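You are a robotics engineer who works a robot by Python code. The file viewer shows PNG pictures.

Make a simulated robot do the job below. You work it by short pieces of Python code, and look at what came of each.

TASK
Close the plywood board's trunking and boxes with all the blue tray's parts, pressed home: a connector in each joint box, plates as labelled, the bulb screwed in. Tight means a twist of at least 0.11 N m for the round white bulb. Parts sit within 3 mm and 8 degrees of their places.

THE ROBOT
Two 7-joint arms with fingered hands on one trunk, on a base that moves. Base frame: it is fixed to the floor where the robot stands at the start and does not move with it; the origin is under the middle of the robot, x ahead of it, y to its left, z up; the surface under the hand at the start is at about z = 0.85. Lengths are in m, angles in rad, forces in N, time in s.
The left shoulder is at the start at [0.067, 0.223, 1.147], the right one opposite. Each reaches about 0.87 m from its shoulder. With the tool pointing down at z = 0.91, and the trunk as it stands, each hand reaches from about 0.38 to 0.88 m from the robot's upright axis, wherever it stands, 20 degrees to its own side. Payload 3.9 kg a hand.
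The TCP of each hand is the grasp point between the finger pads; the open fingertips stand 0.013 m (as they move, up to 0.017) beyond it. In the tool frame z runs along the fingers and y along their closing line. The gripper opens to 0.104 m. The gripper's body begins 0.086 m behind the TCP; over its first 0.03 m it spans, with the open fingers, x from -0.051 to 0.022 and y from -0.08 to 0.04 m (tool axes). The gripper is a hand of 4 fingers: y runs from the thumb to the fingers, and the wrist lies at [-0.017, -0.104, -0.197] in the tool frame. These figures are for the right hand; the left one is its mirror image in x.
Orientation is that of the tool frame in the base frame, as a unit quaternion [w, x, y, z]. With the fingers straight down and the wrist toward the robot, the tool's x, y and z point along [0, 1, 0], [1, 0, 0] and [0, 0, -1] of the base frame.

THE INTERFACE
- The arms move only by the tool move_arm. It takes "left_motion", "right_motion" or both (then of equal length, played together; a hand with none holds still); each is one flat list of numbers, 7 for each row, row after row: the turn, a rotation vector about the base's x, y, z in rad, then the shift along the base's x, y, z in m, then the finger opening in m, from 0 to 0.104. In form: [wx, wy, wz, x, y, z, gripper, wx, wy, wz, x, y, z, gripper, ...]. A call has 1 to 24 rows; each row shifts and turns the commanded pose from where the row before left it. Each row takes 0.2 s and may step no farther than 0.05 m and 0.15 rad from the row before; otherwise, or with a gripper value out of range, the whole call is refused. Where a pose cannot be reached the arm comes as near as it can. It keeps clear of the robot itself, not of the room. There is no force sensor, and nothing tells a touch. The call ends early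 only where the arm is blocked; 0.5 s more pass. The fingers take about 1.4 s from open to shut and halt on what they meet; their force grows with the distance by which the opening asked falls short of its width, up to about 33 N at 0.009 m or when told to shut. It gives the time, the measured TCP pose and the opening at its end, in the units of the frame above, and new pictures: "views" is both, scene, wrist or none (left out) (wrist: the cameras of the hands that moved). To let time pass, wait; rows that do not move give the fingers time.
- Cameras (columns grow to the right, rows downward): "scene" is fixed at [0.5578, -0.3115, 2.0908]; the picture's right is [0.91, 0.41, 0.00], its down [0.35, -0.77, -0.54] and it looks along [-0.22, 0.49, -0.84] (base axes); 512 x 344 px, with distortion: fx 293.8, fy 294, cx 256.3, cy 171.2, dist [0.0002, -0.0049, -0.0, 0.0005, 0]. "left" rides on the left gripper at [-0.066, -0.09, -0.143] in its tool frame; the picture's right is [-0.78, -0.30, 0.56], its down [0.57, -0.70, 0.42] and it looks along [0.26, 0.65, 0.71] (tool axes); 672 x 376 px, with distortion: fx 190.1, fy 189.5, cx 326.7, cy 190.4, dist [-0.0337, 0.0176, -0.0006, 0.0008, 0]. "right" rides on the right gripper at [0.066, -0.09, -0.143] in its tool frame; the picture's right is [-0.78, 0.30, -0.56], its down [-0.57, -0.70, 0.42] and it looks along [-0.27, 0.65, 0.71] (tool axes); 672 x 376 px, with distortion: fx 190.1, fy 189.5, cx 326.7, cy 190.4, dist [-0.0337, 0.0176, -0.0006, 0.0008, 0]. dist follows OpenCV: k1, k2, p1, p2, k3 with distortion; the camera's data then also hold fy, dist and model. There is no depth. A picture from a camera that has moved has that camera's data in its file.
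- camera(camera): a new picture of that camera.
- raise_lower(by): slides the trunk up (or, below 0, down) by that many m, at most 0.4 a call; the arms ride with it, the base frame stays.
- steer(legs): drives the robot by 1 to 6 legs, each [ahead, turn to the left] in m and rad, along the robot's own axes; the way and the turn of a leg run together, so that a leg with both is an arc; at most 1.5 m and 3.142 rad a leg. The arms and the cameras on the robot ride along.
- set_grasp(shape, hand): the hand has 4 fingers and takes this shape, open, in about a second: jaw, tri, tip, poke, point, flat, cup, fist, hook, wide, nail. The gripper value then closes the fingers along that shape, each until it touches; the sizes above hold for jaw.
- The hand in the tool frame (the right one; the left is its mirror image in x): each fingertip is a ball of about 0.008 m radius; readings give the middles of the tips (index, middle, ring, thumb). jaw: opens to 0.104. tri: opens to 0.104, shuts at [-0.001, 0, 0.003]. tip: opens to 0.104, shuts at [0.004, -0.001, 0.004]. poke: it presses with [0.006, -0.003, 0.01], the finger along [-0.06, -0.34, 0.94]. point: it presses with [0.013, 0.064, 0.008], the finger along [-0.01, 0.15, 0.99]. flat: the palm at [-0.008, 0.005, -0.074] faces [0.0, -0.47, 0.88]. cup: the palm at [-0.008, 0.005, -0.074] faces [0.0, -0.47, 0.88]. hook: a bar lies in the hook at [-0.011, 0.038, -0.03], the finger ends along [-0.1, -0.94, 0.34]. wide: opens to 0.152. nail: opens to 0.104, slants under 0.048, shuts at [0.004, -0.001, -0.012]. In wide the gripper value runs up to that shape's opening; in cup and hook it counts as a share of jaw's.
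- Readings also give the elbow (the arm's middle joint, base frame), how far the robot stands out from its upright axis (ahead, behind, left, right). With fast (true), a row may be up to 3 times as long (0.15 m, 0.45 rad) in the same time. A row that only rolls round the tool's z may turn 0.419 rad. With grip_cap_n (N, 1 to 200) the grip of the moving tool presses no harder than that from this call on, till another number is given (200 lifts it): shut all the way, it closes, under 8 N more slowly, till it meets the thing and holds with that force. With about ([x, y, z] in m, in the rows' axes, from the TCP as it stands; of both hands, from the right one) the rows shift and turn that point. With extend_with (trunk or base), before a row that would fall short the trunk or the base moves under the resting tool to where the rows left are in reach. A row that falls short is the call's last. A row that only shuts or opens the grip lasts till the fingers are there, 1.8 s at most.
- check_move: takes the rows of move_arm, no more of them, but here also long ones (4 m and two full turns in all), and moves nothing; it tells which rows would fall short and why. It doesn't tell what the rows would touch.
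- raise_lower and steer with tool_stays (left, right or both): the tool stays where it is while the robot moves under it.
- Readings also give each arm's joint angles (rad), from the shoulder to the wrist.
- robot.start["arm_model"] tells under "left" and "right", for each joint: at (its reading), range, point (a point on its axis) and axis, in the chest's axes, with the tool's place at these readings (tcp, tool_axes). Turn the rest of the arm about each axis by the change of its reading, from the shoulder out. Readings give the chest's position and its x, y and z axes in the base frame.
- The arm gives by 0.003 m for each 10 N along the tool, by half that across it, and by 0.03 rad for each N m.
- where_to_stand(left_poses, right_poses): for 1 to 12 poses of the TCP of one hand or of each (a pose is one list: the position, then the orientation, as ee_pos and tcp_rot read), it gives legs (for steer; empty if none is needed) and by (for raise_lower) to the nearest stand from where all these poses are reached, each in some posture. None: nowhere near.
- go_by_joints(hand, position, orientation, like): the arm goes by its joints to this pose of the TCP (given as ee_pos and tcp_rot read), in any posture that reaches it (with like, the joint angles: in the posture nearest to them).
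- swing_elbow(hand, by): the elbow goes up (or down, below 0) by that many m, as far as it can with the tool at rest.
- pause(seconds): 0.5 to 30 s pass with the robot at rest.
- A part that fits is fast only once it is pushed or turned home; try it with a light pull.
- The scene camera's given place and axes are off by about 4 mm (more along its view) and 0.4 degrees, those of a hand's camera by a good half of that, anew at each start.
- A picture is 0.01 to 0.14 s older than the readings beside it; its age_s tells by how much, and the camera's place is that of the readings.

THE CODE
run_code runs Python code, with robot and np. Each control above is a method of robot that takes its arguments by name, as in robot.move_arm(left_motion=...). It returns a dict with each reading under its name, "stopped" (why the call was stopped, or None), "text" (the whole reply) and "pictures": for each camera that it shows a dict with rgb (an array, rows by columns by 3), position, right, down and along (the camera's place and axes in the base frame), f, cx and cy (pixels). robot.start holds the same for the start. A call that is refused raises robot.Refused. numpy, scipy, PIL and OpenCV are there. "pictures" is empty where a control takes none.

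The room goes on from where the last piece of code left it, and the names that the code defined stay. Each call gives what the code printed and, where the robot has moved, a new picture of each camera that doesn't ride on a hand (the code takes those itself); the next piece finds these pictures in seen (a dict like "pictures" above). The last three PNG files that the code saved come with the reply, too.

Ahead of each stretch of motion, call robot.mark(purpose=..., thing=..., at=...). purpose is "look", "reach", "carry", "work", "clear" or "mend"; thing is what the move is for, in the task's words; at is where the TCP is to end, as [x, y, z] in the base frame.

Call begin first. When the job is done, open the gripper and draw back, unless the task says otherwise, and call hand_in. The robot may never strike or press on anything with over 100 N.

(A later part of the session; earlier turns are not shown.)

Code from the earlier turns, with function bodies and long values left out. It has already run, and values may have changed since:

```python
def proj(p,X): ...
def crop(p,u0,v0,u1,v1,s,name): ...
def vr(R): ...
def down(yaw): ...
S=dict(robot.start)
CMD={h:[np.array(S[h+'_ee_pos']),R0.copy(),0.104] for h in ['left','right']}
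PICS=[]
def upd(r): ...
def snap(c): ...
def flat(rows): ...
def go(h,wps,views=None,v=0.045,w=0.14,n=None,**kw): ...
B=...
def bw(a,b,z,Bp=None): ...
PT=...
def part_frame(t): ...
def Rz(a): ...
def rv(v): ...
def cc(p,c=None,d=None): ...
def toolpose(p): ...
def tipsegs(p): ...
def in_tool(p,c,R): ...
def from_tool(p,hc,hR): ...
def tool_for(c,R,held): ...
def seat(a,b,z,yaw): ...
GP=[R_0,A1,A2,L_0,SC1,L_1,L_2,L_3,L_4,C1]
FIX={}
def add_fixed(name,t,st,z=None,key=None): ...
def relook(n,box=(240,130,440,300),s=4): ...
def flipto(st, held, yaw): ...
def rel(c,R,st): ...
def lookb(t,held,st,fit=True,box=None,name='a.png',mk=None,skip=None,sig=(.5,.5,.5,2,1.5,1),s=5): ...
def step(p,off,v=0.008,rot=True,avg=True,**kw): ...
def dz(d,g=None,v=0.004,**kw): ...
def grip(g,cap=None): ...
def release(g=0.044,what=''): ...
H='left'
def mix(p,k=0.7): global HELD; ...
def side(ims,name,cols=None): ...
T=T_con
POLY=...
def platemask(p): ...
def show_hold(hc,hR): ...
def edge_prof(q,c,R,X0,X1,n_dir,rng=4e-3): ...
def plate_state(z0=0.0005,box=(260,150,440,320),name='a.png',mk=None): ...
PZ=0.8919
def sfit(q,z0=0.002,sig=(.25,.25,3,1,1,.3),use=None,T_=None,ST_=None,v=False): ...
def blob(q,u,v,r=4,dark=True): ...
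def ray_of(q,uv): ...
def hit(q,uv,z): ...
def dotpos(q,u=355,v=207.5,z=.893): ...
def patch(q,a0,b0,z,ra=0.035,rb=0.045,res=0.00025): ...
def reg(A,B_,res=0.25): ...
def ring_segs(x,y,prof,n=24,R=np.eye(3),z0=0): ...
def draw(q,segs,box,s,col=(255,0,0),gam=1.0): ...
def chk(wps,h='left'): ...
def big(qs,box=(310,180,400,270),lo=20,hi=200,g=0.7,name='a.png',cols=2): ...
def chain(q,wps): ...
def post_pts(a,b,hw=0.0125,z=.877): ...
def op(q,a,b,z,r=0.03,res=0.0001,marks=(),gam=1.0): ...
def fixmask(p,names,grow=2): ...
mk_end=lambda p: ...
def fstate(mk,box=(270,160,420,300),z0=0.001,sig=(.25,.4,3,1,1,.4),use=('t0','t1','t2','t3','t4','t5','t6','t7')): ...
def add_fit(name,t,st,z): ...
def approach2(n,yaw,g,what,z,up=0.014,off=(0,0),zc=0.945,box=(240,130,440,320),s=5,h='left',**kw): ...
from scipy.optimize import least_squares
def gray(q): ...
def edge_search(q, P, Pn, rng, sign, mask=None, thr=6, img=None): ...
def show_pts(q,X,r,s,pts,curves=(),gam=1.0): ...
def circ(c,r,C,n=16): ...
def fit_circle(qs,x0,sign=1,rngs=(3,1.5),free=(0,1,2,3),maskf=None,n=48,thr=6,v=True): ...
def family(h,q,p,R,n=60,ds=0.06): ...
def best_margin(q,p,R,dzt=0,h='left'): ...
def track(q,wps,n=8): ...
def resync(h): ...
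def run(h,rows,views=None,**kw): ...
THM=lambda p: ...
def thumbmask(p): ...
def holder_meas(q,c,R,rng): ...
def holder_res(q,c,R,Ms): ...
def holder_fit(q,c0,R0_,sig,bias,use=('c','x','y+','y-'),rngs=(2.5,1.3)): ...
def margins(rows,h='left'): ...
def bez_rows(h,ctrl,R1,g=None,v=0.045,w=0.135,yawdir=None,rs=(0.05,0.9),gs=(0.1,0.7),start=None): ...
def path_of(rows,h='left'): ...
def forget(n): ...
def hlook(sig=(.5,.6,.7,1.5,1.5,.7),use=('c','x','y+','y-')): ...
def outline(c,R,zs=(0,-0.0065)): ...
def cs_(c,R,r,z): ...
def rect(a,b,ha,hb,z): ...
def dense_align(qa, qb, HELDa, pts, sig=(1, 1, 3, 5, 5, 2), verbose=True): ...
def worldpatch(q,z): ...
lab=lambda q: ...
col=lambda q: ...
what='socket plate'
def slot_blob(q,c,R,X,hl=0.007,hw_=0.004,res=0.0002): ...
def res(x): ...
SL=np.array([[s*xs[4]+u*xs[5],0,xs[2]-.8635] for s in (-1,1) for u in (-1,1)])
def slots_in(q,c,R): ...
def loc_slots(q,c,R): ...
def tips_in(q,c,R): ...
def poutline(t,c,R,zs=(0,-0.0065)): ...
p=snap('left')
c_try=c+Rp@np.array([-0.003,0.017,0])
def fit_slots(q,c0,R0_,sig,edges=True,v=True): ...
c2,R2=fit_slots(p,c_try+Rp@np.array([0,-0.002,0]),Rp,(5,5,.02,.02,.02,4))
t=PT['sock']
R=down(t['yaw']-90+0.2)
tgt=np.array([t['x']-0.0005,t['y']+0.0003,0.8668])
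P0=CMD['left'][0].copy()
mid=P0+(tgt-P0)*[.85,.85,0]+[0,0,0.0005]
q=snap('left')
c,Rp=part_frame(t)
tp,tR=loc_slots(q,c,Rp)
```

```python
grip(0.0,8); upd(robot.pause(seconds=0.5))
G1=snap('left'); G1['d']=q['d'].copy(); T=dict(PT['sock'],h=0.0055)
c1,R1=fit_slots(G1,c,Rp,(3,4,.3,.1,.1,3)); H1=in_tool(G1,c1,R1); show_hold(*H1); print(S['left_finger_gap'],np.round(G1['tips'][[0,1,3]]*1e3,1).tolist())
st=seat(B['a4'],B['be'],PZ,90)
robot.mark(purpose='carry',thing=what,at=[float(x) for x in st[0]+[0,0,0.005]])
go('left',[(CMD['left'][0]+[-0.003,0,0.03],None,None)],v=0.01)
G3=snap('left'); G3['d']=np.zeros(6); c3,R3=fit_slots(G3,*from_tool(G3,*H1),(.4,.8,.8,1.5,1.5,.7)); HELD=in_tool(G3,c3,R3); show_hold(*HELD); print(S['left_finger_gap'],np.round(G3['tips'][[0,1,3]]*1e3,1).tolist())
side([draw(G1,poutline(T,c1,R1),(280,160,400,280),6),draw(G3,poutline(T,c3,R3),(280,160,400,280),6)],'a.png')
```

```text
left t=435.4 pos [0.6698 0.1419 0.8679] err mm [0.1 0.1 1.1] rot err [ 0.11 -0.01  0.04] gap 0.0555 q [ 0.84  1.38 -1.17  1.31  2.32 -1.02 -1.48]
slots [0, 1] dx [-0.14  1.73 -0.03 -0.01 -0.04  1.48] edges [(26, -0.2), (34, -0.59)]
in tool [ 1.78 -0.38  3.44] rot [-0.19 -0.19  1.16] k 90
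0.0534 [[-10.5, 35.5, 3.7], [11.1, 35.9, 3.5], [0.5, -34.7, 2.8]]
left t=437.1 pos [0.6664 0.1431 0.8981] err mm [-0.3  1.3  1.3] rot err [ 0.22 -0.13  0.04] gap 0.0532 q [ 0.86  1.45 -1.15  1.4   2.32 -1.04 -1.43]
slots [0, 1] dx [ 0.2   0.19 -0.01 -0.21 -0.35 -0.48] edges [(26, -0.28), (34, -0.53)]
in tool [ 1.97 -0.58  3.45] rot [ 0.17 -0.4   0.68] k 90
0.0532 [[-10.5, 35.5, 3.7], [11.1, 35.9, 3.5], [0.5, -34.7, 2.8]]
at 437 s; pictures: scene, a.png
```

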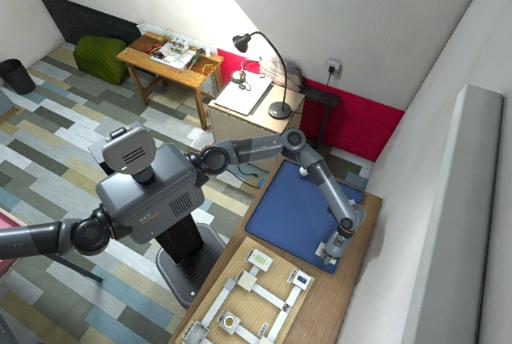

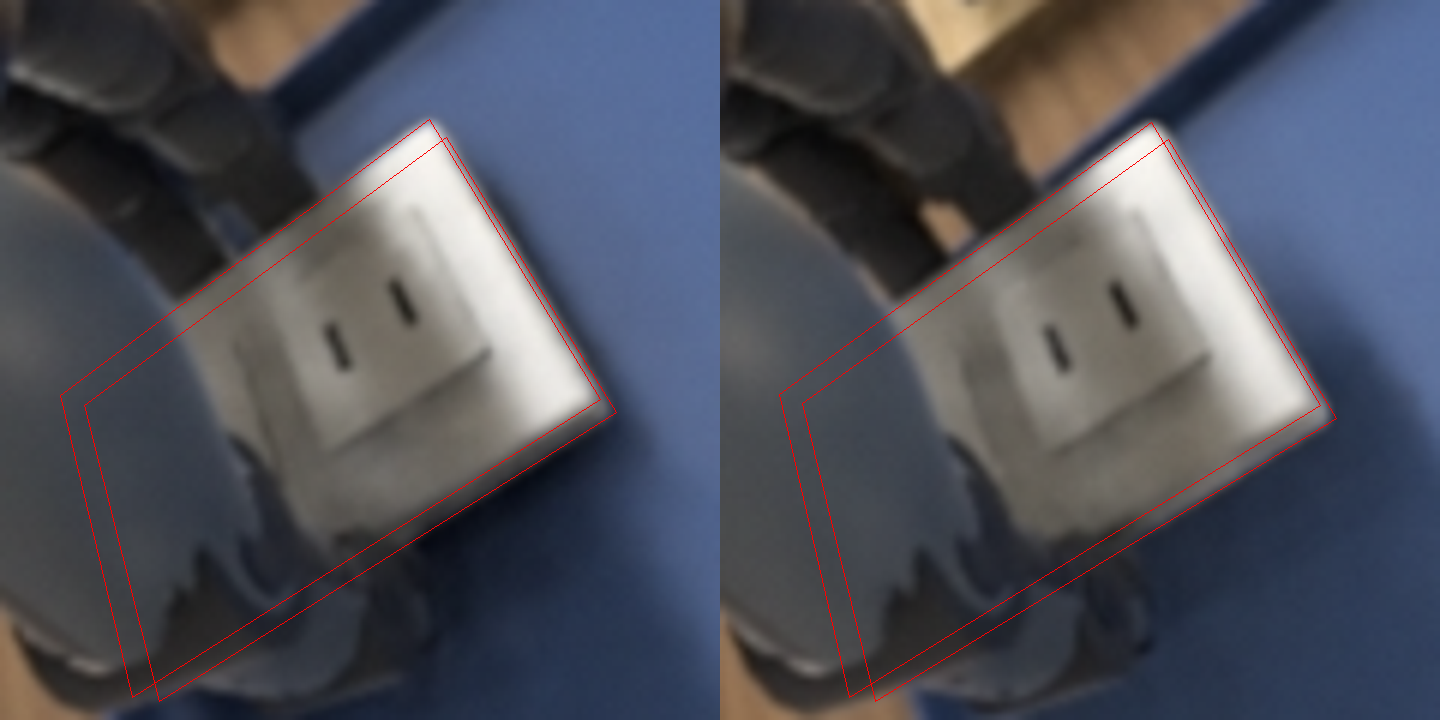

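```python
HELD=(HELD[0]+np.array([0.0001,0.0003,0.0005]),HELD[1])
ST=flipto(st,HELD,-188); tp_,tR_=tool_for(ST[0]+[0,0,.015],ST[1],HELD); print(np.degrees(vr(tR_@down(-188).T)).round(1))
P0=CMD['left'][0]; tgt=tp_+[0,0,0.0005]
rows=bez_rows('left',[P0+[-0.01,0,.09],[0.60,0.0,.985],[0.45,-0.22,.99],tgt+[0,0,.09],tgt+[0,0,.06],tgt],tR_,yawdir=-1)
print(path_of(rows).round(3)); print(robot.check_move(left_motion=flat(rows[:24]))['text'][:30],*margins(rows))
```

```text
[ 0.1 -0.4 -0.6]
[[ 0.662  0.138  0.918]
 [ 0.647  0.112  0.946]
 [ 0.628  0.079  0.96 ]
 [ 0.608  0.044  0.969]
 [ 0.587  0.009  0.975]
 [ 0.565 -0.026  0.979]
 [ 0.543 -0.06   0.982]
 [ 0.52  -0.094  0.984]
 [ 0.496 -0.128  0.986]
 [ 0.472 -0.161  0.987]
 [ 0.447 -0.194  0.987]
 [ 0.423 -0.226  0.986]
 [ 0.399 -0.255  0.984]
 [ 0.377 -0.283  0.98 ]
 [ 0.355 -0.308  0.973]
 [ 0.334 -0.331  0.955]
 [ 0.328 -0.338  0.926]
 [ 0.327 -0.338  0.911]]
every row is in reach
left fin [0.53, 0.55, 0.59, 0.62, 0.66, 0.69, 0.67, 0.67, 0.68, 0.72, 0.73, 0.69, 0.63, 0.58, 0.52, 0.49, 0.5, 0.49] [ 1.4   0.09 -1.33  1.07  2.02 -1.49 -1.67]
at 437 s; pictures: scene
```

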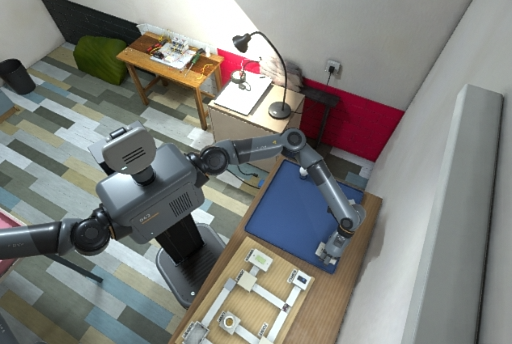

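```python
robot.mark(purpose='carry',thing=what,at=[float(x) for x in tool_for(*ST,HELD)[0]])
forget('sock'); ERR=[]
run('left',rows)
def slook(sig=(.4,.6,.6,1.5,1.5,.7),wide=False):
    p=lookb(T,HELD,ST,fit=False); c,R=fit_slots(p,*from_tool(p,*HELD),sig); p['seen']=(c,R); print('seen',*rel(c,R,ST),np.round(p['tips'][[0,1,3]]*1e3,1).tolist())
    ha,hb=B['ws']/2+.0018,B['wl']/2+.0018
    sg=rect(B['a4'],B['be'],ha,hb,B['zb'])
    if wide:
        for n in FIX:
            if n!='end':
                t=FIX[n]; c_,R_=part_frame(t); P_=[c_+R_@np.array([i*t['L']/2,j*t['W']/2,0]) for i,j in [(1,1),(1,-1),(-1,-1),(-1,1)]]
                if min((x-cc(p)['position'])@cc(p)['along'] for x in P_)>0.03: sg+=[(P_[i-1]+(P_[i]-P_[i-1])*k/6,P_[i-1]+(P_[i]-P_[i-1])*(k+1)/6) for i in range(4) for k in range(6)]
        draw(p,sg,(240,130,640,376),4).save('b.png')
    side([draw(p,sg,(300,170,400,270),7,gam=.8),draw(p,[],(300,170,400,270),7,gam=.8)],'a.png'); return p
p=slook(wide=True); print([(b['o'],len(b['idx'])) for b in p['blocks']])
```

```text
left t=441.1 pos [ 0.3254 -0.3382  0.913 ] err mm [-2.  -0.   1.6] rot err [-0.09 -0.32  0.36] gap 0.0532 q [ 1.37  0.09 -1.3   1.08  1.98 -1.5  -1.64]
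tool vs cmd [-0.9 -1.2  0.2] [-0.11 -0.22  0.54] n [54, 16, 146, 40, 62] d [-0.11 -0.06 -0.21  0.17  0.61  0.45] gap 0.0532
pred [-0.73 -1.34 15.68] [-0.07 -0.24  0.54]
slots [0, 1] dx [ 0.39 -0.11  0.39 -0.09 -0.27 -0.59] edges [(27, -0.11), (34, -0.7)]
seen [-0.84 -1.73 16.07] [-0.34 -0.15 -0.05] [[-10.5, 35.5, 3.7], [11.1, 35.9, 3.5], [0.9, -35.1, 3.5]]
[('lidG', 54), ('lidE', 16), ('lidH', 146), ('end', 40), ('holder', 62)]
at 441 s; pictures: scene, b.png, a.png
```

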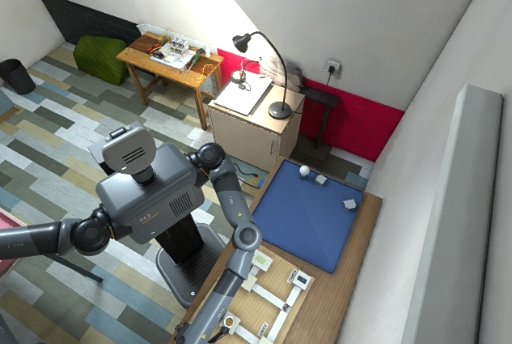

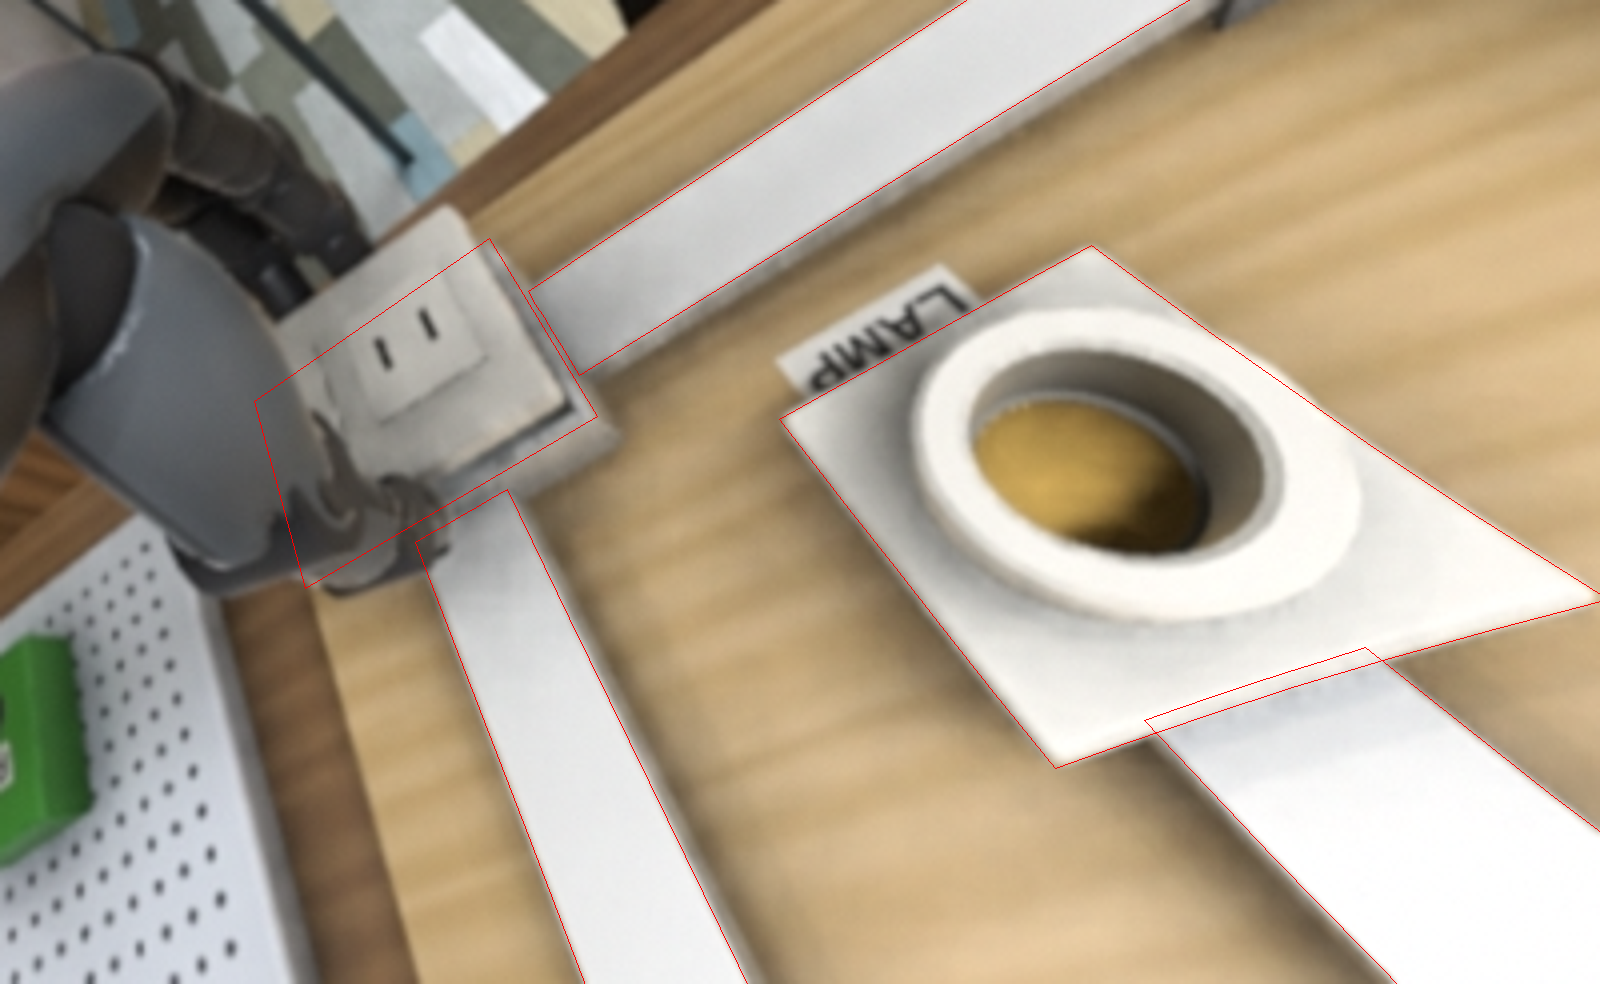

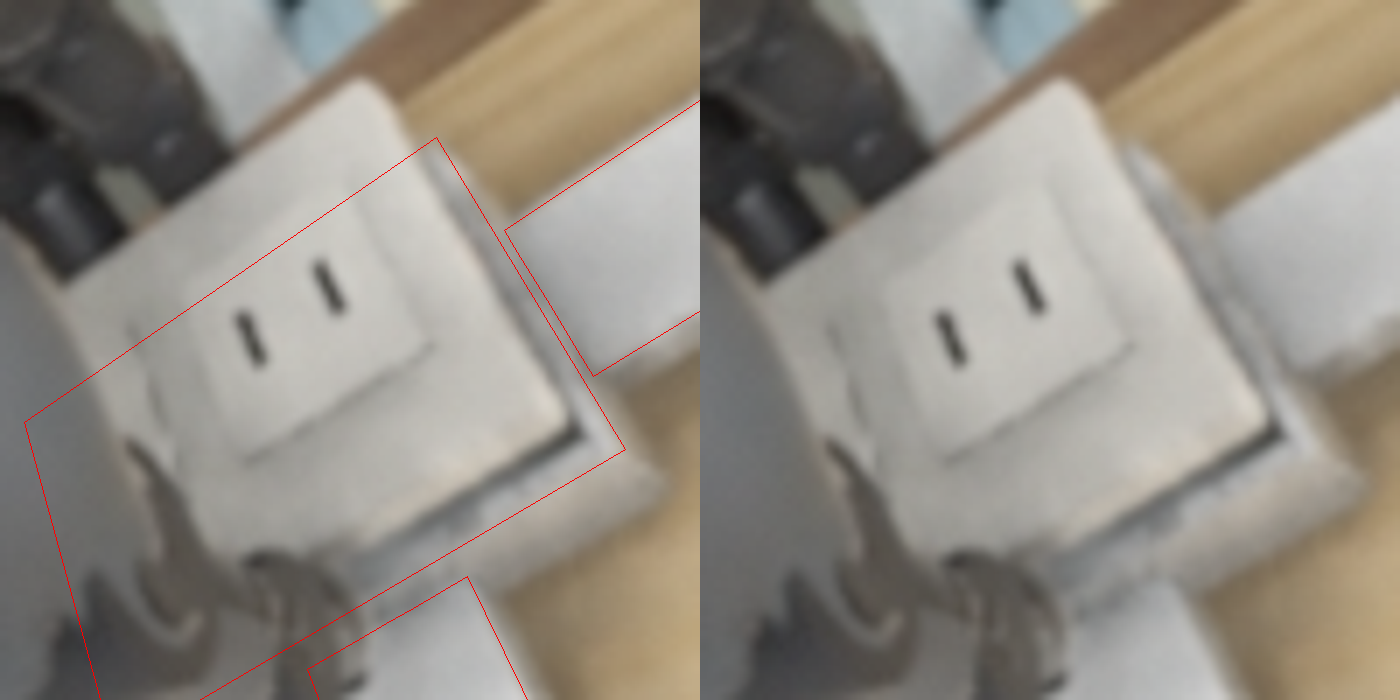

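```python
mix(p,0.5)
step(p,(0,0,9.0),avg=False)
p=slook()
```

```text
left t=441.7 pos [ 0.3277 -0.3383  0.9044] err mm [-0.7 -1.5 -0.1] rot err [-0.08 -0.58  0.12] gap 0.0532 q [ 1.36  0.08 -1.3   1.07  1.97 -1.5  -1.66]
tool vs cmd [-0.8 -1.1 -0.9] [-0.3  -0.46  0.3 ] n [65, 15, 146, 38, 63] d [-0.09 -0.04 -0.19 -0.4   0.05 -0.22] gap 0.0532
pred [0.19 0.12 7.93] [-0.16 -0.26 -0.25]
slots [0, 1] dx [ 0.12 -0.1   0.21  0.09  0.31 -0.73] edges [(27, -0.15), (29, -0.62)]
seen [0.09 0.   8.15] [ 0.15 -0.35 -0.98] [[-10.5, 35.5, 3.7], [11.1, 35.9, 3.5], [0.9, -35.1, 3.5]]
at 442 s; pictures: scene, a.png
```

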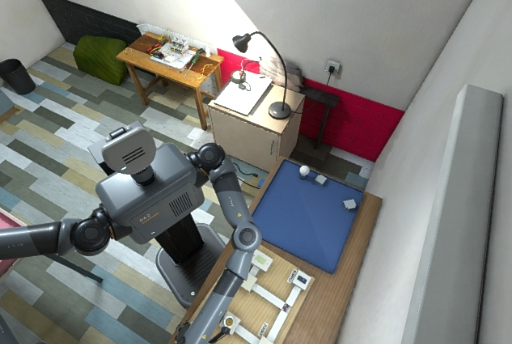

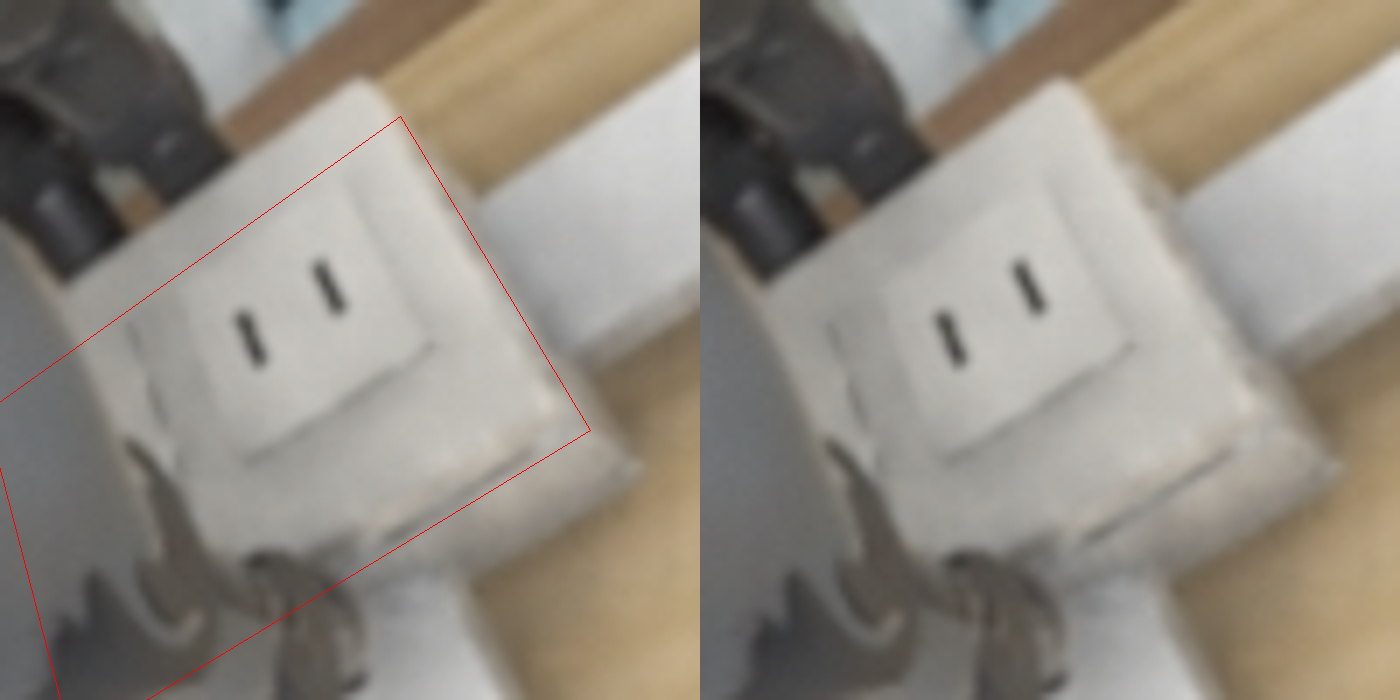

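```python
for q in (G1,G3,PICS[-2],PICS[-1]):
    c_,R_=from_tool(q,*HELD); O=slots_in(q,c_,R_); tp,tR=toolpose(q); z=(c_+R_@SL[0])[2]
    def hitp(uv,zl):
        o,d=ray_of(q,uv); n=R_[:,2]; X=o+d*((c_+n*zl-o)@n)/(d@n); return R_.T@(X-c_)*1e3
    A=np.array([hitp(uv,SL[0][2]) for j,uv in O]); dd=A[1]-A[0]
    ex=np.round(R_.T@tR[:,0]); ey=np.round(R_.T@tR[:,1]); out=[]
    for n_,t_,h_,lo,hi,zl in ((ey,ex,T['W']/2,-.040,0.008,0),(-ex,ey,T['L']/2,-.026,.026,-0.005),(-ey,ex,T['W']/2,-.040,-0.012,-0.006)):
        s=np.arange(lo,hi,.001); Pe=n_*h_+s[:,None]*t_+[0,0,zl]; m=edge_search(q,c_+Pe@R_.T,c_+(Pe+n_*.001)@R_.T,1.8,-1,thumbmask(q),6)
        if len(m)>8:
            E=np.array([hitp(uv,zl) for uv in m[:,1:3]]); u_=E@t_; w_=E@n_; k=np.polyfit(u_,w_,1); out.append((len(m),round(float(np.degrees(k[0])*np.cross(t_,n_)[2]),2),round(float(np.mean(w_)-h_*1e3),2),round(float(np.std(w_-np.polyval(k,u_))),2)))
    print(q['id'],A[:,:2].round(2).tolist(),'yaw',round(float(np.degrees(np.arctan(dd[1]/dd[0]))),2),'len',np.linalg.norm(dd).round(2),out)
```

```text
279 [[-25.59, -0.38], [-13.0, -0.44]] yaw -0.25 len 12.6 [(47, 0.36, 0.72, 0.21), (52, 0.78, 0.18, 0.23), (28, 0.49, -0.28, 0.12)]
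280 [[-25.52, 0.0], [-12.82, 0.05]] yaw 0.22 len 12.7 [(48, 0.04, 0.4, 0.21), (52, 0.45, -0.07, 0.3), (28, 0.05, 0.07, 0.08)]
281 [[-25.14, 0.11], [-12.36, -0.22]] yaw -1.5 len 12.79 [(48, -0.35, 0.27, 0.16), (52, -0.34, -0.37, 0.2), (28, -0.23, 0.14, 0.08)]
282 [[-25.14, 0.09], [-12.37, -0.23]] yaw -1.42 len 12.78 [(48, -0.4, 0.27, 0.15), (50, 0.73, -0.02, 0.72), (24, 0.62, -0.12, 0.14)]
at 442 s; pictures: none, as the robot has not moved
```

```python
P0,R0_,_=CMD['left']
go('left',[(P0+[0,0,-0.0012],Rz(0.5)@R0_,None),(P0+[0,0,-0.0058],Rz(0.5)@R0_,None)],v=0.0016)
p=slook(sig=(.4,.6,1.5,3,3,.7))
```

```text
left t=442.8 pos [ 0.3286 -0.3368  0.899 ] err mm [ 0.2 -0.   0.3] rot err [-0.23 -0.41  0.03] gap 0.0531 q [ 1.35  0.08 -1.31  1.06  1.96 -1.49 -1.66]
tool vs cmd [-0.7 -0.8 -0.5] [-0.24 -0.44  0.31] n [75, 14, 144, 39, 62] d [-0.08 -0.05 -0.11  0.11  0.75  0.32] gap 0.0531
pred [0.26 0.41 2.56] [-0.11 -0.23  0.27]
slots [0, 1] dx [ 0.03  0.04  0.62  0.52  0.34 -0.29] edges [(27, -0.32), (34, -0.71)]
seen [0.3  0.38 3.19] [ 0.23 -0.75 -0.02] [[-10.5, 35.5, 3.7], [11.1, 35.9, 3.5], [0.9, -35.1, 3.5]]
at 443 s; pictures: scene, a.png
```

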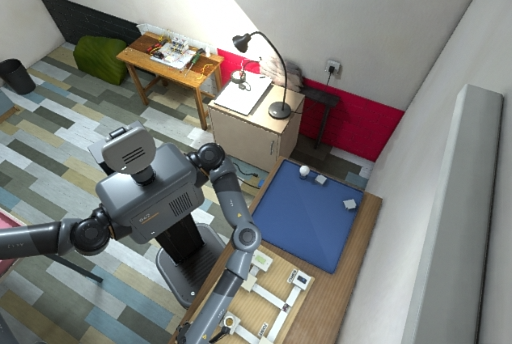

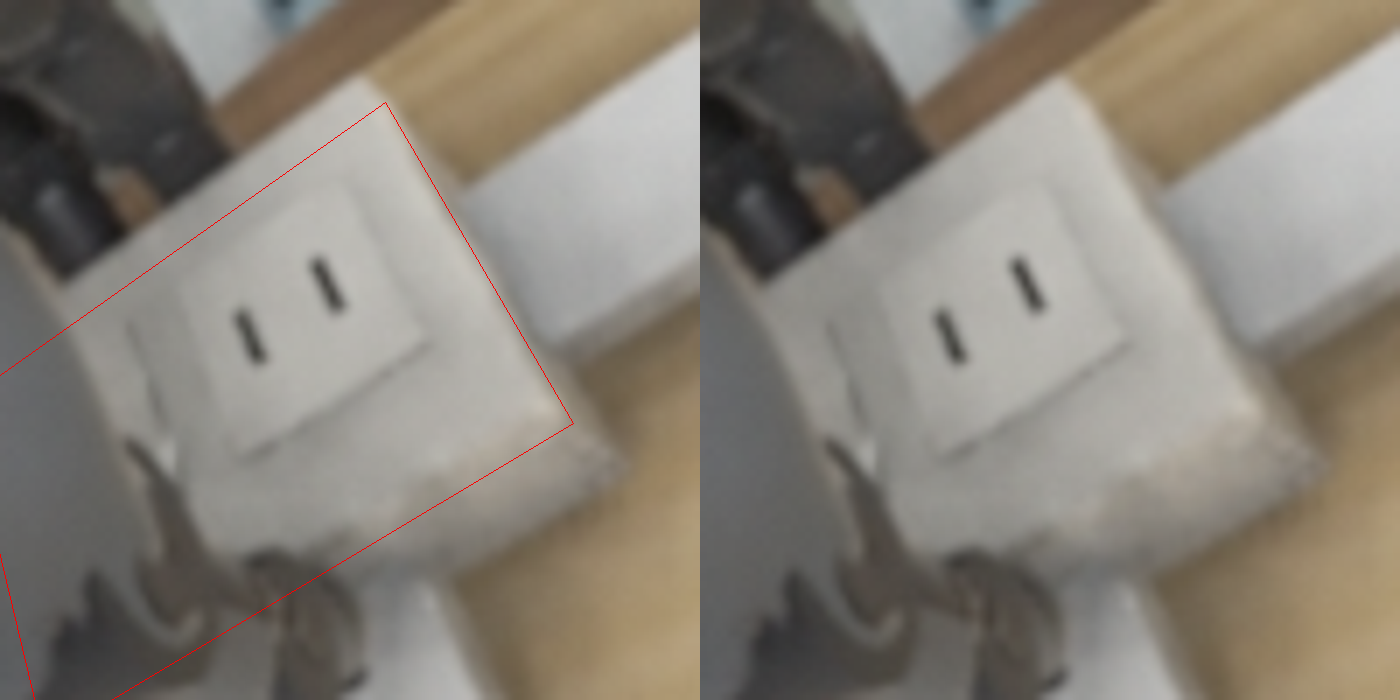

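```python
robot.mark(purpose='work',thing=what,at=[float(x) for x in tool_for(*ST,HELD)[0]])
qloose=p
def slotpos(q):
    c_=ST[0]+[0,0,.0013]; O=slots_in(q,c_,ST[1]); return np.mean([Rz(B['yaw']).T@(hit(q,uv,c_[2]+SL[0][2])-c_-ST[1]@SL[j]) for j,uv in O],0)[:2].round(5)*1e3
run(H,np.array([[0,0,0,0,0,-0.0012,0.0],[0,0,0,0,0,-0.0018,0.0]]+[[0,0,0,0,0,-0.003,0.0]]*4),grip_cap_n=22)
p=slook(sig=(.6,.6,3,1,1,.7)); qpress=p; e=(toolpose(p)[0]-CMD[H][0])[2]*1e3
print('slots loose',slotpos(qloose),'pressed',slotpos(p))
```

```text
left t=444.3 pos [ 0.3267 -0.3376  0.8934] err mm [-1.7 -0.8  9.7] rot err [-0.4  -0.56  0.03] gap 0.0498 q [ 1.36  0.06 -1.32  1.03  1.98 -1.48 -1.68]
tool vs cmd [-1.6 -0.8 10.1] [-0.49 -0.29  0.27] n [71, 12, 144, 41, 62] d [-0.1  -0.05 -0.14 -1.68  0.73 -0.01] gap 0.0498
pred [-0.69  0.28 -1.91] [-0.38 -0.12  0.22]
slots [0, 1] dx [ 0.35  0.26  3.24 -0.31 -0.61  0.33] edges [(27, -0.32), (34, -0.7)]
seen [-0.44 -0.05  1.33] [-0.99  0.19  0.55] [[-10.6, 34.0, 3.8], [10.9, 33.4, 2.1], [0.9, -35.1, 3.5]]
slots loose [-1.   -0.28] pressed [-0.41  0.1 ]
at 444 s; pictures: scene, a.png
```

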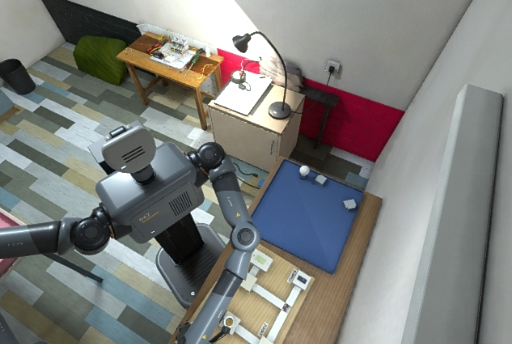

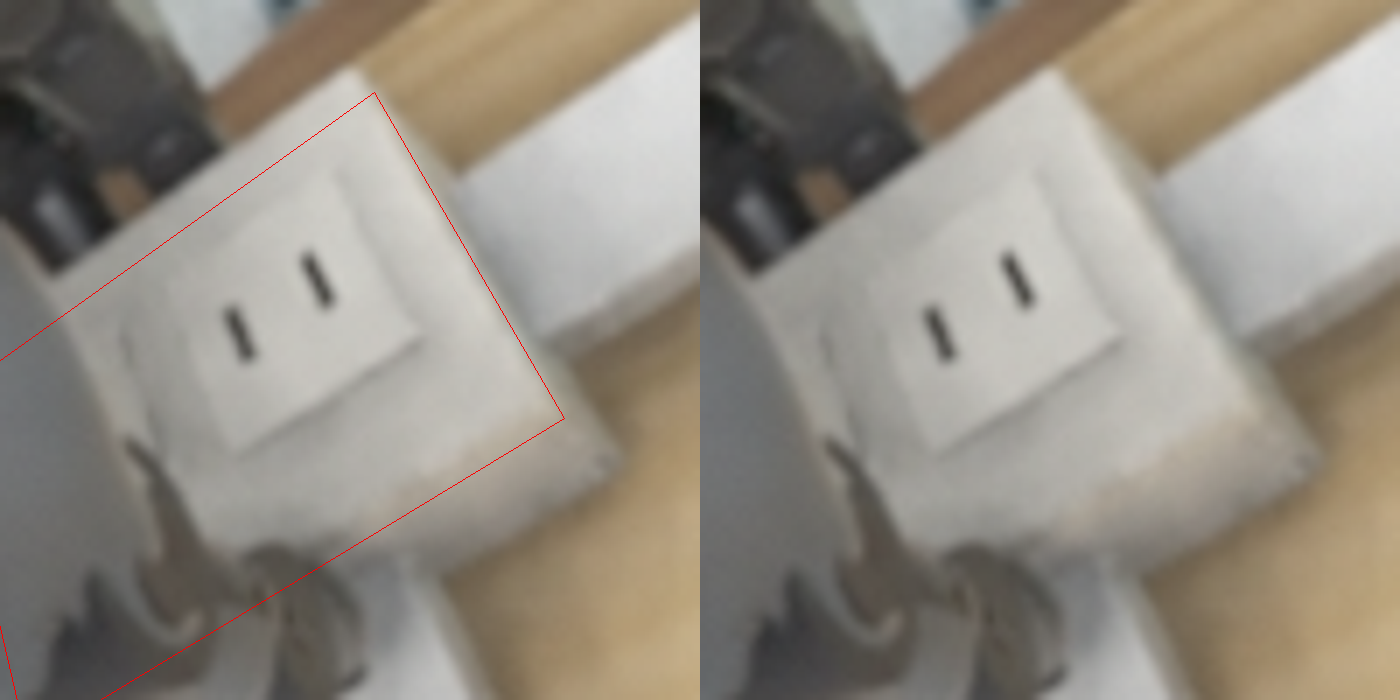

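```python
dz(14.3,v=0.004)
p=slook(sig=(.6,.6,3,1,1,.7)); print('slots pressed',slotpos(qpress),'now',slotpos(p))
```

```text
left t=445.4 pos [ 0.3277 -0.3372  0.8969] err mm [-0.7 -0.4 -1.1] rot err [-0.14 -0.33 -0.06] gap 0.0495 q [ 1.36  0.08 -1.32  1.06  1.98 -1.48 -1.67]
tool vs cmd [-1.  -1.  -2.2] [-0.25 -0.28  0.23] n [71, 13, 144, 40, 62] d [-0.06 -0.04 -0.14 -0.93  0.36  0.33] gap 0.0495
pred [-0.1   0.19  0.18] [-0.14 -0.07  0.19]
slots [0, 1] dx [-0.07  0.1   1.74 -0.01  0.17 -0.08] edges [(27, -0.28), (34, -0.56)]
seen [0.   0.27 1.92] [ 0.03 -0.06  0.11] [[-10.6, 34.0, 3.8], [11.1, 33.1, 3.7], [-0.2, -33.9, 3.6]]
slots pressed [-0.41  0.1 ] now [-0.45  0.06]
at 445 s; pictures: scene, a.png
```

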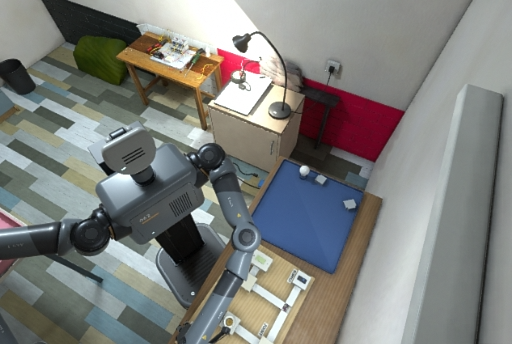

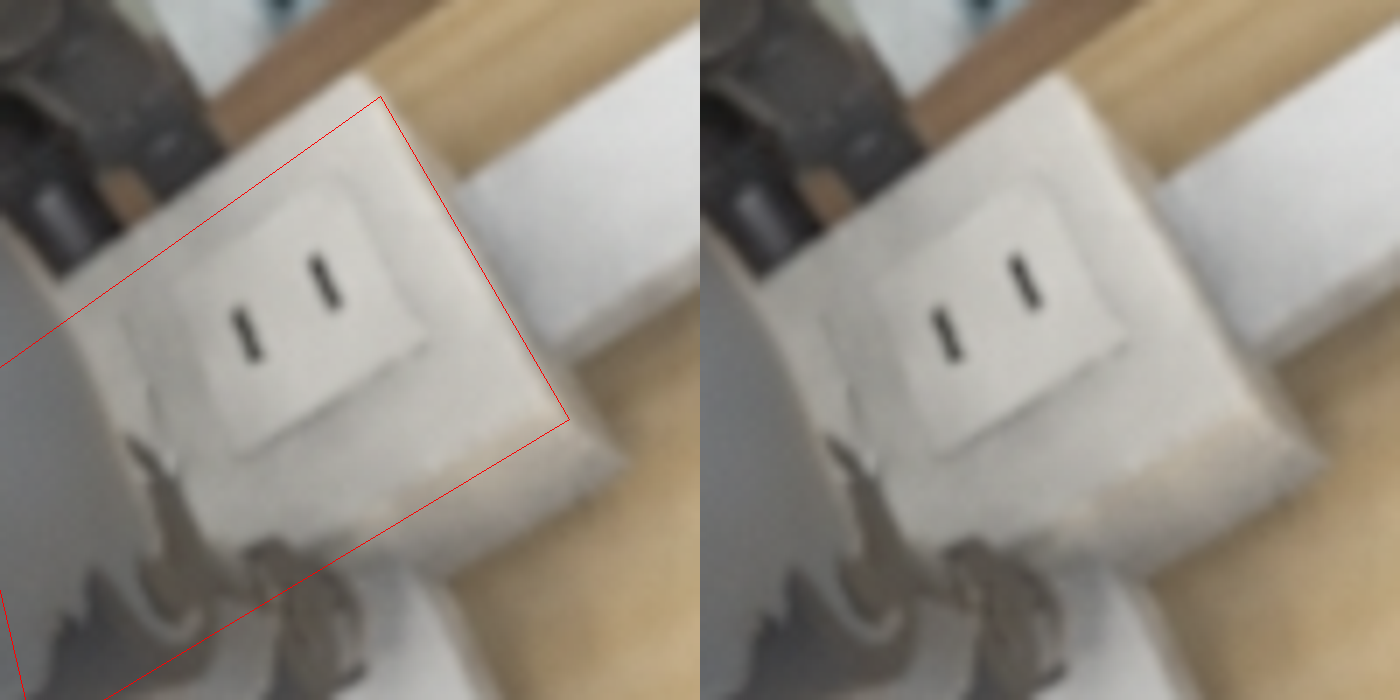

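```python
add_fixed('sock',T,ST,0.8932)
print(POLY); print(PT)
q0=np.array(S['left_joint angles']); P0=CMD['left'][0]
Pt=np.array([0.6956,0.4157,0.8745]); St=bw(B['a1'],B['bt'],0.894); Pe=np.array([0.537,0.4825,0.8757]); Se=bw(B['a1'],B['be'],0.894); print(St,Se)
up=np.array([0,0,.08]); mid=np.array([0.53,0.05,.97])
for y1,y2 in ((36.9,-98),(-53.1,-188),(-143.1,82),(126.9,-8)):
    print('tee',y1,y2); q1=chain(q0,[(P0,-188),(P0+up,-188),(mid,(y1-188)/2),(Pt+up,y1),(Pt,y1)]); q2=chain(q1,[(Pt,y1),(Pt+up,y1),((Pt+St)/2+up,(y1+y2)/2),(St+up,y2),(St,y2)])
print('elb'); q1=chain(q0,[(P0,-188),(P0+up,-188),(mid,-145),(Pe+up,-103.2),(Pe,-103.2)]); q2=chain(q1,[(Pe,-103.2),(Pe+up,-103.2),((Pe+Se)/2+up,-100),(Se+up,-98),(Se,-98)])
for y1,y2 in ((36.9,-98),(-53.1,-188)):
    print('tee after elb',y1,y2); q3=chain(q2,[(Se,-98),(Se+up,-98),((Pt+Se)/2+up,(y1-98)/2),(Pt+up,y1),(Pt,y1)]); q4=chain(q3,[(Pt,y1),(Pt+up,y1),((Pt+St)/2+up,(y1+y2)/2),(St+up,y2),(St,y2)])
```

```text
{'end': ([(0.0168, -0.0247), (0.0168, 0.0168), (-0.0168, 0.0168), (-0.0168, -0.0247)], (3,)), 'elb': ([(0.0168, -0.0168), (0.0168, 0.0247), (-0.0168, 0.0247), (-0.0168, 0.0168), (-0.0247, 0.0168), (-0.0247, -0.0168)], (1, 4)), 'tee': ([(0.0168, -0.0247), (0.0168, 0.0247), (-0.0168, 0.0247), (-0.0168, 0.0168), (-0.0247, 0.0168), (-0.0247, -0.0168), (-0.0168, -0.0168), (-0.0168, -0.0247)], (1, 4, 7))}
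{'elb': {'x': np.float64(0.5369813723065567), 'y': np.float64(0.4824796933486386), 'yaw': np.float64(-13.186403730310262), 'z': 0.8701, 'h': 0.0196, 'L': 0.0416, 'W': 0.0416, 'k': 'fit', 'poly': [(0.0168, -0.0168), (0.0168, 0.0247), (-0.0168, 0.0247), (-0.0168, 0.0168), (-0.0247, 0.0168), (-0.0247, -0.0168)], 'open': (1, 4)}, 'tee': {'x': np.float64(0.6955747906096822), 'y': np.float64(0.4157427905234477), 'yaw': np.float64(126.86977513824598), 'z': 0.8701, 'h': 0.0196, 'L': 0.0416, 'W': 0.0416, 'k': 'fit', 'poly': [(0.0168, -0.0247), (0.0168, 0.0247), (-0.0168, 0.0247), (-0.0168, 0.0168), (-0.0247, 0.0168), (-0.0247, -0.0168), (-0.0168, -0.0168), (-0.0168, -0.0247)], 'open': (1, 4, 7)}}
[ 0.59063272 -0.11754552  0.894     ] [ 0.55508733 -0.37207571  0.894     ]
tee 36.9 -98
   [(0.0, 0.49), (0.0, 0.17), (0.0, 0.16), (0.0, 0.5)] [ 1.13  1.77 -2.07  1.62  0.73 -0.54  1.97] [0.34 0.39 1.3 ]
   [(0.0, 0.5), (0.0, 0.38), (0.0, 0.37), (0.0, 0.7)] [ 1.39  1.11 -1.71  1.67  2.14 -0.55 -0.81] [0.46 0.24 1.27]
tee -53.1 -188
   [(0.0, 0.49), (0.0, 0.48), (0.0, 0.2), (0.0, 0.5)] [ 0.22  1.42 -0.45  0.89  2.26 -1.04 -1.31] [0.34 0.4  1.2 ]
   [(0.0, 0.5), (0.0, 0.48), (0.0, 0.31), (0.0, 0.31)] [ 1.47  0.5  -1.78  0.81  2.39 -1.64 -2.38] [0.45 0.06 1.24]
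tee -143.1 82
   [(0.0, 0.49), (0.0, 0.5), (0.0485, 0.0), (0.0713, 0.0)] [ 0.98  1.01 -0.75  0.12  1.49 -1.95 -2.81] [0.45 0.25 1.2 ]
   [(0.0686, 0.0), (0.0376, 0.0), (0.0, 0.11), (0.0, 0.07)] [ 1.77  0.43 -2.19  1.37  1.95 -1.42  2.93] [0.43 0.03 1.31]
tee 126.9 -8
   [(0.0, 0.49), (0.0, 0.02), (0.0, 0.02), (0.0, 0.46)] [ 1.22  1.21 -2.07  0.89  1.86 -1.41  2.52] [0.44 0.28 1.24]
   [(0.0, 0.46), (0.0, 0.4), (0.0, 0.34), (0.0, 0.42)] [ 1.43  1.03 -1.93  1.98  0.62 -1.07  2.02] [0.46 0.21 1.27]
elb
   [(0.0, 0.49), (0.0, 0.55), (0.0, 0.03), (0.0, 0.04)] [-0.12  1.53 -0.33  0.93  2.37 -1.55 -2.18] [0.3  0.42 1.22]
   [(0.0, 0.38), (0.0, 0.45), (0.0, 0.45), (0.0, 0.63)] [ 1.12  0.23 -0.97  0.96  1.34 -0.96 -0.53] [0.41 0.03 1.14]
tee after elb 36.9 -98
   [(0.0, 0.64), (0.0, 0.37), (0.0, 0.37), (0.0, 0.82)] [-0.23  1.13  0.02  1.55  0.53 -1.06  1.23] [0.26 0.41 1.12]
   [(0.0, 0.81), (0.0, 0.43), (0.0, 0.42), (0.0, 0.74)] [ 0.6   0.85 -0.65  1.68  1.41 -1.12 -0.65] [0.4  0.26 1.1 ]
tee after elb -53.1 -188
   [(0.0, 0.64), (0.0, 0.58), (0.0, 0.59), (0.0, 0.75)] [ 0.12  1.32 -0.17  0.92  2.02 -1.11 -1.24] [0.33 0.4  1.17]
   [(0.0, 0.74), (0.0, 0.47), (0.0, 0.31), (0.0, 0.31)] [ 1.47  0.5  -1.78  0.81  2.39 -1.64 -2.38] [0.45 0.06 1.24]
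at 445 s; pictures: none, as the robot has not moved
```

```python
release(0.066,what)
q=lookb(T,HELD,ST,fit=False); print('slots now',slotpos(q))
what='elbow'
t=PT['elb']; R=down(t['yaw']-90); ctr=np.array([t['x'],t['y'],0.902])+Rz(t['yaw'])@np.array([0,0.00395,0]); tgt=ctr; print(tgt)
P0=CMD['left'][0]
rows=bez_rows('left',[P0+[0,0,.10],P0+[0.03,0.02,.10],[0.55,-0.15,.99],[0.60,0.25,.97],tgt+[0.01,-0.03,.07],tgt+[0,0,.05],tgt],R,g=0.050,yawdir=1,rs=(0.1,0.7))
print(path_of(rows).round(3)); print(len(rows),robot.check_move(left_motion=flat(rows[:24]))['text'][:30],*margins(rows))
```

```text
left t=446.9 pos [ 0.3288 -0.3367  0.8975] err mm [ 0.4  0.1 -0.5] rot err [-0.24 -0.57  0.03] gap 0.0676 q [ 1.36  0.08 -1.32  1.06  1.98 -1.48 -1.67]
tool vs cmd [ 0.2 -0.9 -0.5] [-0.26 -0.45  0.37] n [67, 14, 143, 39, 62] d [-0.08 -0.05 -0.07 -0.15  1.52  0.87] gap 0.0676
pred [1.13 0.5  1.79] [-0.12 -0.24  0.33]
slots now [-0.24  0.03]
[0.53788245 0.48632554 0.902     ]
[[ 0.329 -0.336  0.921]
 [ 0.343 -0.323  0.957]
 [ 0.368 -0.294  0.974]
 [ 0.391 -0.26   0.981]
 [ 0.413 -0.224  0.984]
 [ 0.432 -0.186  0.985]
 [ 0.45  -0.148  0.985]
 [ 0.466 -0.109  0.985]
 [ 0.48  -0.07   0.984]
 [ 0.493 -0.03   0.983]
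 [ 0.505  0.01   0.982]
 [ 0.515  0.051  0.98 ]
 [ 0.524  0.092  0.978]
 [ 0.532  0.133  0.977]
 [ 0.539  0.174  0.975]
 [ 0.544  0.216  0.972]
 [ 0.548  0.258  0.97 ]
 [ 0.55   0.3    0.967]
 [ 0.551  0.341  0.963]
 [ 0.55   0.383  0.958]
 [ 0.548  0.424  0.951]
 [ 0.543  0.464  0.939]
 [ 0.538  0.485  0.917]
 [ 0.538  0.486  0.902]]
24 every row is in reach
left fin [0.5, 0.49, 0.52, 0.58, 0.64, 0.69, 0.68, 0.6, 0.54, 0.5, 0.48, 0.48, 0.49, 0.43, 0.37, 0.32, 0.29, 0.27, 0.25, 0.21, 0.12, 0.03, 0.08, 0.23] [ 0.1   1.68 -0.75  0.93  2.63 -1.52 -2.26]
at 447 s; pictures: scene
```

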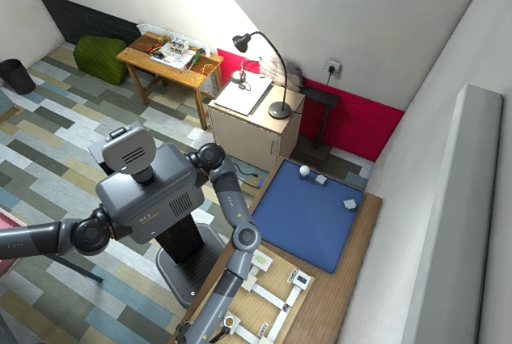

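```python
def coarse(rows,k=3):
    out=[]
    for i in range(0,len(rows),k):
        part=rows[i:i+k]; R_=np.eye(3)
        for r_ in part: R_=rv(r_[:3])@R_
        out.append(np.r_[vr(R_),part[:,3:6].sum(0),part[-1,6]])
    return np.array(out)
ext=np.array([[0,0,0,0,0,-0.027,0.05],[0,0,0,0,0,0.035,0.05],[0,0,0,0.01,-0.1,0.05,0.05],[0,0,0.09,0.007,-0.755,0,0.05],[0,0,0,0,0,-0.066,0.05]])
print(robot.check_move(left_motion=flat(np.vstack([coarse(rows,2),ext])))['text'])
```

```text
every row is in reach
left fingertips at the last pose, as now bent (base frame): [[0.538, -0.408, 0.89], [0.56, -0.411, 0.89], [0.586, -0.366, 0.948], [0.561, -0.327, 0.892]]
at 447 s; pictures: scene
```

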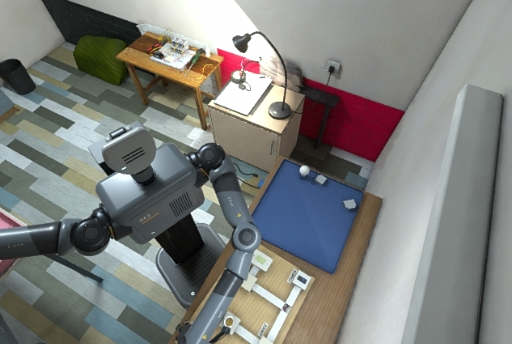

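```python
robot.mark(purpose='reach',thing=what,at=[float(tgt[0]),float(tgt[1]),0.876])
run('left',rows)
p=relook('elb',(260,160,440,320),6); print(p['d'].round(2),[(b['o'],len(b['idx'])) for b in p['blocks']])
crop(p,0,0,672,376,2,'b.png')
```

```text
left t=452.2 pos [0.5396 0.4854 0.9029] err mm [ 1.7 -0.9  0.9] rot err [0.47 0.06 0.33] gap 0.0503 q [ 0.69  1.72 -1.55  0.91  2.84 -1.49 -2.35]
elb moved 1.5 0.7 0.1 pts 29 tool vs cmd [ 3.5 -1.8 -1.6] tips [[-9.6, 33.7, 3.8], [11.0, 33.0, 4.3], [-0.1, -34.5, 2.6]]
[-0.23  0.26  0.28 -0.99 -0.78  1.85] [('B', 35), ('elb', 29), ('tee', 36)]
at 452 s; pictures: scene, a.png, b.png
```

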